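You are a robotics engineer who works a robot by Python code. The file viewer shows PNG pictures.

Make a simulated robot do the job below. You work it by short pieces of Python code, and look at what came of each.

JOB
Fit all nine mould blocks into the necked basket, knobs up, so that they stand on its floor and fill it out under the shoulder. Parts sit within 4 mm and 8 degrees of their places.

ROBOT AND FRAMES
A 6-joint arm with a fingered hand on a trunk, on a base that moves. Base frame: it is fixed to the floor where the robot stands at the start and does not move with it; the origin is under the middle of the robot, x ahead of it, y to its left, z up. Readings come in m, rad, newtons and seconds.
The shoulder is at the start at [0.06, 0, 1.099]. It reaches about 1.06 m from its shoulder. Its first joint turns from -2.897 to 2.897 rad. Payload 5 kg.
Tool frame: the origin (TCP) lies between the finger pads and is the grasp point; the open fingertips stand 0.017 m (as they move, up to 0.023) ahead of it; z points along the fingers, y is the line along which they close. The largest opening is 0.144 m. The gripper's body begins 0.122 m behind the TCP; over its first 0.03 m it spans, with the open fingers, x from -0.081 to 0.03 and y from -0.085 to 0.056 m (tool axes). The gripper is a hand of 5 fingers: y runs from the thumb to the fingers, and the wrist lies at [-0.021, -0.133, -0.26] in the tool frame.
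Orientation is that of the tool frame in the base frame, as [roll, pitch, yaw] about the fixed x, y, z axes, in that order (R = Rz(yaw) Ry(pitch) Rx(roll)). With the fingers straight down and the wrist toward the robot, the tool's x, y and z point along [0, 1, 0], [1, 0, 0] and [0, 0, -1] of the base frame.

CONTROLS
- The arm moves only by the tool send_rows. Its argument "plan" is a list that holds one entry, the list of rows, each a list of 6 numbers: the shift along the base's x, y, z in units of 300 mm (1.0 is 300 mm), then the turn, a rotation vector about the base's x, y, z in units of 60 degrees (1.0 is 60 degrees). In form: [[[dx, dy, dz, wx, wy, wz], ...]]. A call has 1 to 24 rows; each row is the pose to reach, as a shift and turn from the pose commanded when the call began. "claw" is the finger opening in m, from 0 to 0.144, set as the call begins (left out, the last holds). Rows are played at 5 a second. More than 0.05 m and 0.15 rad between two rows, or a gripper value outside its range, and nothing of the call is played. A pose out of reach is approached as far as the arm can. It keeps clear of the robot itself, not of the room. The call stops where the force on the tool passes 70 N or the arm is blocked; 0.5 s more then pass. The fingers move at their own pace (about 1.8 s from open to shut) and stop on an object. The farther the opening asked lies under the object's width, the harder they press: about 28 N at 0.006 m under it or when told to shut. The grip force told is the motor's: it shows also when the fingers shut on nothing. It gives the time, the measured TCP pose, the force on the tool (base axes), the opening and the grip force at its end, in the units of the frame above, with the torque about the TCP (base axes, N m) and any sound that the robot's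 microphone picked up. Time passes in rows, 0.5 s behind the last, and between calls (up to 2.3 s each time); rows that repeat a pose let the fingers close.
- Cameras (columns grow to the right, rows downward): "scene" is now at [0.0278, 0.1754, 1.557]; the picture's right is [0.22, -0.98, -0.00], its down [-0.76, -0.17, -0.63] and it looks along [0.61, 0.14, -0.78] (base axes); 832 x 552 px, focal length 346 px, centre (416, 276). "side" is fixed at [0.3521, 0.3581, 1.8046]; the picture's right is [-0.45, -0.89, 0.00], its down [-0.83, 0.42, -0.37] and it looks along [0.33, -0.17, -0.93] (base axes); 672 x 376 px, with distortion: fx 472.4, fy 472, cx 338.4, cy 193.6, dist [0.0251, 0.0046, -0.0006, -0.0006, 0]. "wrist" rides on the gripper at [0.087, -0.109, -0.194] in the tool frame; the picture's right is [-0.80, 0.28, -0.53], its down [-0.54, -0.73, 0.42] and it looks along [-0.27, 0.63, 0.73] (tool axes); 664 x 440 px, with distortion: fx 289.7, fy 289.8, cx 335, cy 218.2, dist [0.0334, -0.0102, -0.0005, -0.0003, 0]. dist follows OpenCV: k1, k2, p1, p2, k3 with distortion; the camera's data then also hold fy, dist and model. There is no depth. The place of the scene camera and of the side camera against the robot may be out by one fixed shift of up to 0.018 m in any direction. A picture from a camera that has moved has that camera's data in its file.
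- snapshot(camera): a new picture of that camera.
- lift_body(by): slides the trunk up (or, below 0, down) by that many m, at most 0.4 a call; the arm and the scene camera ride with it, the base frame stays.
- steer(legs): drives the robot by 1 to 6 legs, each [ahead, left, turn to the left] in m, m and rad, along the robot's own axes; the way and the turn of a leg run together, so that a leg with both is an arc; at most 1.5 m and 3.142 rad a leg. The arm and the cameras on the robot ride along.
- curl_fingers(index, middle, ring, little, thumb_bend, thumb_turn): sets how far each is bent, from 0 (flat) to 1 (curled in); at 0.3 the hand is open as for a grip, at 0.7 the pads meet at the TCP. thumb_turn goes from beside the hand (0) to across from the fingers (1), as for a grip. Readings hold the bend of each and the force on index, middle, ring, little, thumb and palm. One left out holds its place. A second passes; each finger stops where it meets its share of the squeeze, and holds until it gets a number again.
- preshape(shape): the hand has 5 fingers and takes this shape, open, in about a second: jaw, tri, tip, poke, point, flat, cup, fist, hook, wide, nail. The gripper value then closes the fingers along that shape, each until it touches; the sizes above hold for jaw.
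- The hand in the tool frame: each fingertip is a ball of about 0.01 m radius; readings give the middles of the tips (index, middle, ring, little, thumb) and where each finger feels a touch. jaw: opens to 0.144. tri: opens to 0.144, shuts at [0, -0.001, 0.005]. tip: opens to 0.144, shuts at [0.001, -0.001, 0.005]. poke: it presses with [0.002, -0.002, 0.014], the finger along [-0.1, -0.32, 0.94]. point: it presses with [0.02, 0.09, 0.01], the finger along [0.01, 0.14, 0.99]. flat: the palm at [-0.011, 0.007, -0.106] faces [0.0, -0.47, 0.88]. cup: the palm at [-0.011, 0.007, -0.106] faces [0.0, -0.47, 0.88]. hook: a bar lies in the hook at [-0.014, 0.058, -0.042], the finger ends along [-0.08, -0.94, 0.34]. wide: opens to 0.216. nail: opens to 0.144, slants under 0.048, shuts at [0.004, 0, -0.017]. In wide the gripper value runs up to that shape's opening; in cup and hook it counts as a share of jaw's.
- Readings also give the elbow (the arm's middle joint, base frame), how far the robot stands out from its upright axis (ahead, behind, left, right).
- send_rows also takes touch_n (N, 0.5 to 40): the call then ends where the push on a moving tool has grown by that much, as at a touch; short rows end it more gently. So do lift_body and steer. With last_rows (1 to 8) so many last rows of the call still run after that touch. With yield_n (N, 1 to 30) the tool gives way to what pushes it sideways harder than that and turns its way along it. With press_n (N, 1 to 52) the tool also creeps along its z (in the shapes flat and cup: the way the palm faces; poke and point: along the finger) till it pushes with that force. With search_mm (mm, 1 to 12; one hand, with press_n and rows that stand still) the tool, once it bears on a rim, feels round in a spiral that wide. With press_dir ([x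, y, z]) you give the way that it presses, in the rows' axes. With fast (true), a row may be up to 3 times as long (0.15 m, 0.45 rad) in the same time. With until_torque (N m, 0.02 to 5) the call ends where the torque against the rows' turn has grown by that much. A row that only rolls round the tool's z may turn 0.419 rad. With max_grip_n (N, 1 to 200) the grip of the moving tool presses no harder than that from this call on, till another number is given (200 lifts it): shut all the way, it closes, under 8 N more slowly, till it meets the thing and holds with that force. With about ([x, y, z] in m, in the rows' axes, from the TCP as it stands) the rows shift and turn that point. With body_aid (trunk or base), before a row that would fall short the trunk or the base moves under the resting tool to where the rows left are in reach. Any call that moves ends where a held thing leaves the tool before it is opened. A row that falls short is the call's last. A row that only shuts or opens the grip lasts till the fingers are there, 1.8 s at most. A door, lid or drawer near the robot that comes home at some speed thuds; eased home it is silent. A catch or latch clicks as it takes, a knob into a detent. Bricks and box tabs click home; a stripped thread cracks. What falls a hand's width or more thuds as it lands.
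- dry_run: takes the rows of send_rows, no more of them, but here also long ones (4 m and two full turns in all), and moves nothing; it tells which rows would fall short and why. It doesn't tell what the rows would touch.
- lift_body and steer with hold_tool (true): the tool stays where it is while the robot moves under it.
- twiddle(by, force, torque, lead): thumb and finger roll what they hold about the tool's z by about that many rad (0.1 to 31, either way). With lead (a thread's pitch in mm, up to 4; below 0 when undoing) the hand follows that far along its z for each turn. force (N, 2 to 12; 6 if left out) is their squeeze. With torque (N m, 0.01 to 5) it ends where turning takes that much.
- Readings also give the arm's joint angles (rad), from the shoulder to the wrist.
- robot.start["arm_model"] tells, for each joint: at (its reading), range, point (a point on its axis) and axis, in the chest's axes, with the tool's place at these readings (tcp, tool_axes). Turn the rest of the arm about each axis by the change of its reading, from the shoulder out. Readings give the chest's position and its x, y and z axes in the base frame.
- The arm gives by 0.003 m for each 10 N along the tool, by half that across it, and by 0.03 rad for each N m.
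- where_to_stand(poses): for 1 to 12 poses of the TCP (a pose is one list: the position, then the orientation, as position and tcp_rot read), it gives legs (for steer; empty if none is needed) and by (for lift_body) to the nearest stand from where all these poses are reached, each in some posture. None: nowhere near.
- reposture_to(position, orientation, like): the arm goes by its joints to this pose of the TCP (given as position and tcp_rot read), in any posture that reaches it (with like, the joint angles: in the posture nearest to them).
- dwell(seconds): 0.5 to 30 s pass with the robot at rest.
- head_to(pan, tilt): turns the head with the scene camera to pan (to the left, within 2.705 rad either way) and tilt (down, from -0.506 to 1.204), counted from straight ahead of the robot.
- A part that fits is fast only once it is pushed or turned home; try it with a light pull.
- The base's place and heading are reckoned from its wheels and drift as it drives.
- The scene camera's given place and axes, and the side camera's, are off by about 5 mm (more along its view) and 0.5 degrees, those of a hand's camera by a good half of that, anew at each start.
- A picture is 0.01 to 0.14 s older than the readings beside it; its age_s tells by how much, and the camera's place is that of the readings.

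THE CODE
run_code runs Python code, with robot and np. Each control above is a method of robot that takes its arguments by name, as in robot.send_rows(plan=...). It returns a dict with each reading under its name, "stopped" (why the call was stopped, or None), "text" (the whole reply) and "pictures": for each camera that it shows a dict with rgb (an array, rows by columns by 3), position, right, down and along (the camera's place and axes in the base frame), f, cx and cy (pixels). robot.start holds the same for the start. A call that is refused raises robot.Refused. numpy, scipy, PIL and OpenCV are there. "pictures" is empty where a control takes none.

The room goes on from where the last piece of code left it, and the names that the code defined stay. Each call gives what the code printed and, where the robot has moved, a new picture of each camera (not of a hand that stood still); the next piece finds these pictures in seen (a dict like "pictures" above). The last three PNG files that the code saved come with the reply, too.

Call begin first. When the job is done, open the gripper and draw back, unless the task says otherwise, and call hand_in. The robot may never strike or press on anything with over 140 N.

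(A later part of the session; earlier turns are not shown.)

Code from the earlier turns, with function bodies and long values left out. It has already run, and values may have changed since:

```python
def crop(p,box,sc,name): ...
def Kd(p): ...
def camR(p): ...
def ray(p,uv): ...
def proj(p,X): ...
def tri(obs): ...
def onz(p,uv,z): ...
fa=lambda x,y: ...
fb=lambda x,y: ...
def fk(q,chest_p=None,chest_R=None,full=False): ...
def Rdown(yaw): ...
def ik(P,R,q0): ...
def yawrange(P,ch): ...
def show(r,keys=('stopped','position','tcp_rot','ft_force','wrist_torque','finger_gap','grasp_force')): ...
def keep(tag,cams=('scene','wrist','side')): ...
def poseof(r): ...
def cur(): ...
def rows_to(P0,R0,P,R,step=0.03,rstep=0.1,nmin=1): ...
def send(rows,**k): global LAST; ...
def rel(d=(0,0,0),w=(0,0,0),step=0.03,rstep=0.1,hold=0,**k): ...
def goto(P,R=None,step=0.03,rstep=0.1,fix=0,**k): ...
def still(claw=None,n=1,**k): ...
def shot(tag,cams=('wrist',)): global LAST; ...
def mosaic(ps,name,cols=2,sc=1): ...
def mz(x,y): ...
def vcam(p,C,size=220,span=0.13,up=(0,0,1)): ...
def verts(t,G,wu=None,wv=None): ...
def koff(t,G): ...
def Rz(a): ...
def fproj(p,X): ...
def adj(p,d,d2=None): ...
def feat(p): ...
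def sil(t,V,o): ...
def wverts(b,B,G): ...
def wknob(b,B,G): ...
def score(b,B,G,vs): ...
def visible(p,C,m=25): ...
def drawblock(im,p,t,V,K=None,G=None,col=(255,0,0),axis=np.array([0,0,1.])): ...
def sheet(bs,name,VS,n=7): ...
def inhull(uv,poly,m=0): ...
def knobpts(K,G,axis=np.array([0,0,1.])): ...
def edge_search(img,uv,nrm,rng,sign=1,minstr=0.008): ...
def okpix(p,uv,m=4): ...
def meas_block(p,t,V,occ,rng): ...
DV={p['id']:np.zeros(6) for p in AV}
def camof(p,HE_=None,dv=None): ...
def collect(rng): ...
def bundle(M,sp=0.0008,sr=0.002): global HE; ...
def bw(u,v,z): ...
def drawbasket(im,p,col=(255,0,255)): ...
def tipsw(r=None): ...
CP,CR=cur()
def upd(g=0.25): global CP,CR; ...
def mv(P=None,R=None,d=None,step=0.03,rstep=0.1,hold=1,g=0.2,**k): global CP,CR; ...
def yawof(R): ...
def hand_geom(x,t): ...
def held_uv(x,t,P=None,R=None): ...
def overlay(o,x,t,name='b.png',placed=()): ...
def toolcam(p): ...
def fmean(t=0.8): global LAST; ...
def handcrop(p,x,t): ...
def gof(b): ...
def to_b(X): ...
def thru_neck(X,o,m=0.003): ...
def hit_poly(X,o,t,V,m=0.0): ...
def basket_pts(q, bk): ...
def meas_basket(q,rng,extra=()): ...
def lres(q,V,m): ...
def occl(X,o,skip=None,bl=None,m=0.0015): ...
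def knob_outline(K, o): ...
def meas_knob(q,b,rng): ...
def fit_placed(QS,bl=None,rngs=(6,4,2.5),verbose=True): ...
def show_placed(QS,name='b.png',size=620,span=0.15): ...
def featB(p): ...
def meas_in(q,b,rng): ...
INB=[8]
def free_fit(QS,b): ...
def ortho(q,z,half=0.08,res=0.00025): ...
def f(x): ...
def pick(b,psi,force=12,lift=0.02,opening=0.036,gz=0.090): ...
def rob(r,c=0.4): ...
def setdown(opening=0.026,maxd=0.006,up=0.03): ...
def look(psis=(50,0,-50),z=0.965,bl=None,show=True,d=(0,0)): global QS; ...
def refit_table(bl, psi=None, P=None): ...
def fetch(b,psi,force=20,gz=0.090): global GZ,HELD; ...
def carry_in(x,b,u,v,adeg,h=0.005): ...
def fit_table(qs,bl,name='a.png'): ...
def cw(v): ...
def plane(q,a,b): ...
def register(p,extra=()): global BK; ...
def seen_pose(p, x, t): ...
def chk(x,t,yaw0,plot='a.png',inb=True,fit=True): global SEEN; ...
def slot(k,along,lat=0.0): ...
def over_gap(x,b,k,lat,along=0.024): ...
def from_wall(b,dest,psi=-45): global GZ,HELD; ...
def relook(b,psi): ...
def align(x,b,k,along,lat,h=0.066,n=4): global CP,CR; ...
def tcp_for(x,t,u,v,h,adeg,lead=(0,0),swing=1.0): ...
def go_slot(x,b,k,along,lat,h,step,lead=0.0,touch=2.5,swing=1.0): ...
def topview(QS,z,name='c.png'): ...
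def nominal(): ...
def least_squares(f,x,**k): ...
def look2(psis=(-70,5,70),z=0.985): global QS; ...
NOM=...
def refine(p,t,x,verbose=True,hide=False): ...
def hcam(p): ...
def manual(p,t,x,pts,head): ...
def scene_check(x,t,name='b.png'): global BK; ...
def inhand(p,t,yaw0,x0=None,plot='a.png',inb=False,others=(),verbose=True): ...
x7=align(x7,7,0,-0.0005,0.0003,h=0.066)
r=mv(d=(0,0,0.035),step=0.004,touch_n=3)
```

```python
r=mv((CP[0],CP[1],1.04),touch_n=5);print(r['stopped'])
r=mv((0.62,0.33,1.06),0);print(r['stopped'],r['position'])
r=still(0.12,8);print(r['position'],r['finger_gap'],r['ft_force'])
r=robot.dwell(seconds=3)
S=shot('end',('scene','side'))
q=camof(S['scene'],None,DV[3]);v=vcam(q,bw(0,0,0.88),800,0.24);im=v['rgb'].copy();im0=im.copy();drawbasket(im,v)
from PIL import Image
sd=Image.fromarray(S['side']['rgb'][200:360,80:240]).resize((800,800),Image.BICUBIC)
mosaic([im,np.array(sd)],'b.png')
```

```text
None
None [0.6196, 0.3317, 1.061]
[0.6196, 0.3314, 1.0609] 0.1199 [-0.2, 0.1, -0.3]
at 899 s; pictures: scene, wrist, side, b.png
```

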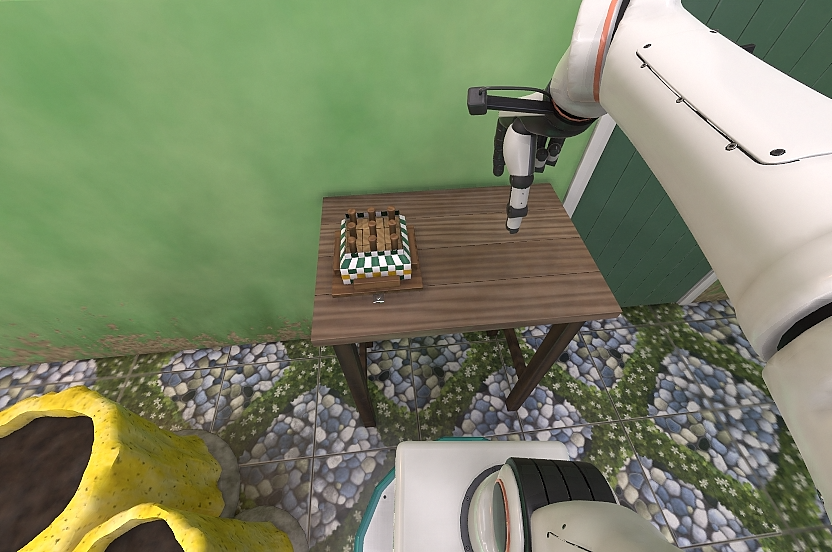

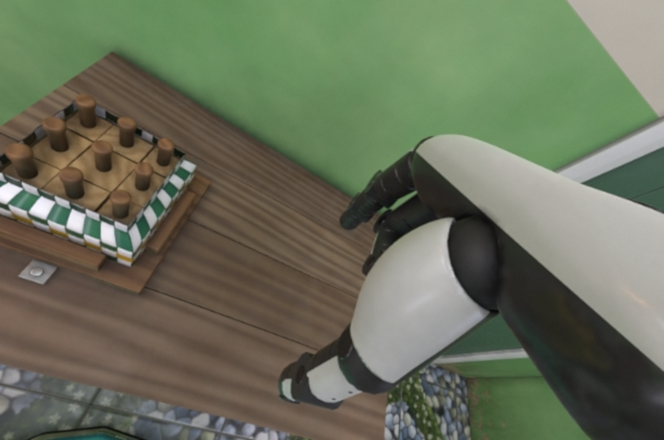

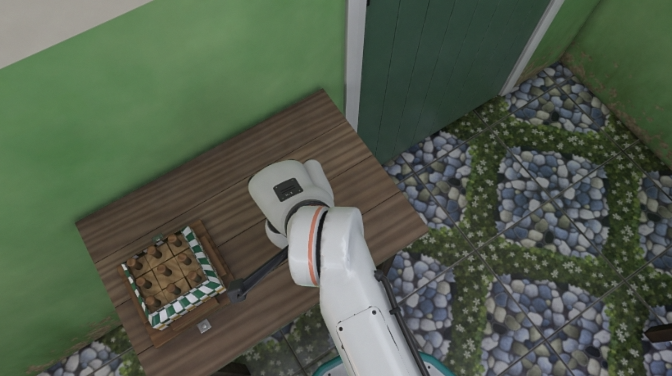

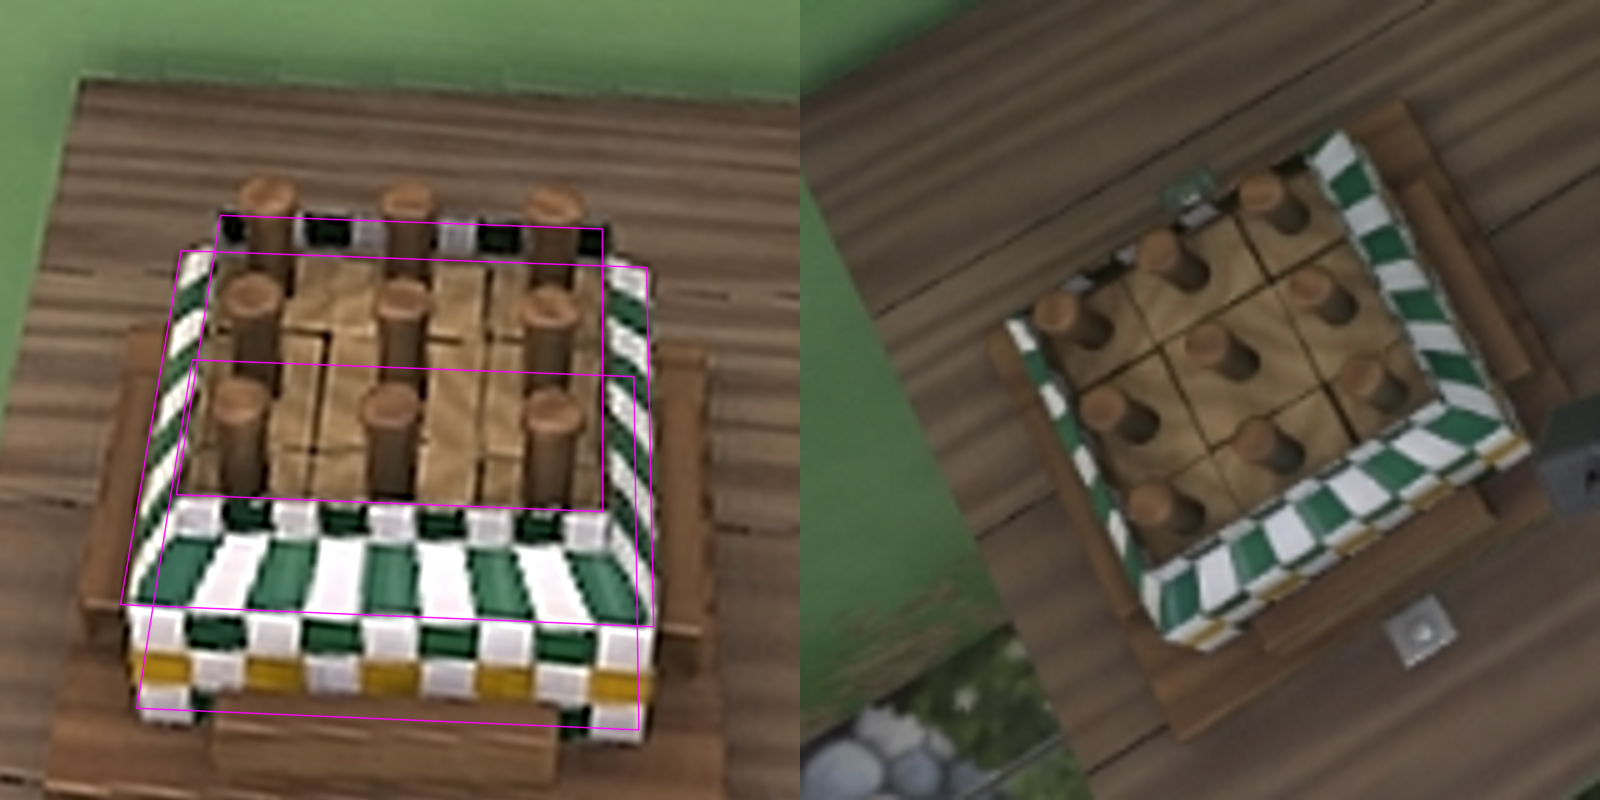

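Request:
hand_in()

```text
Handed in.
```

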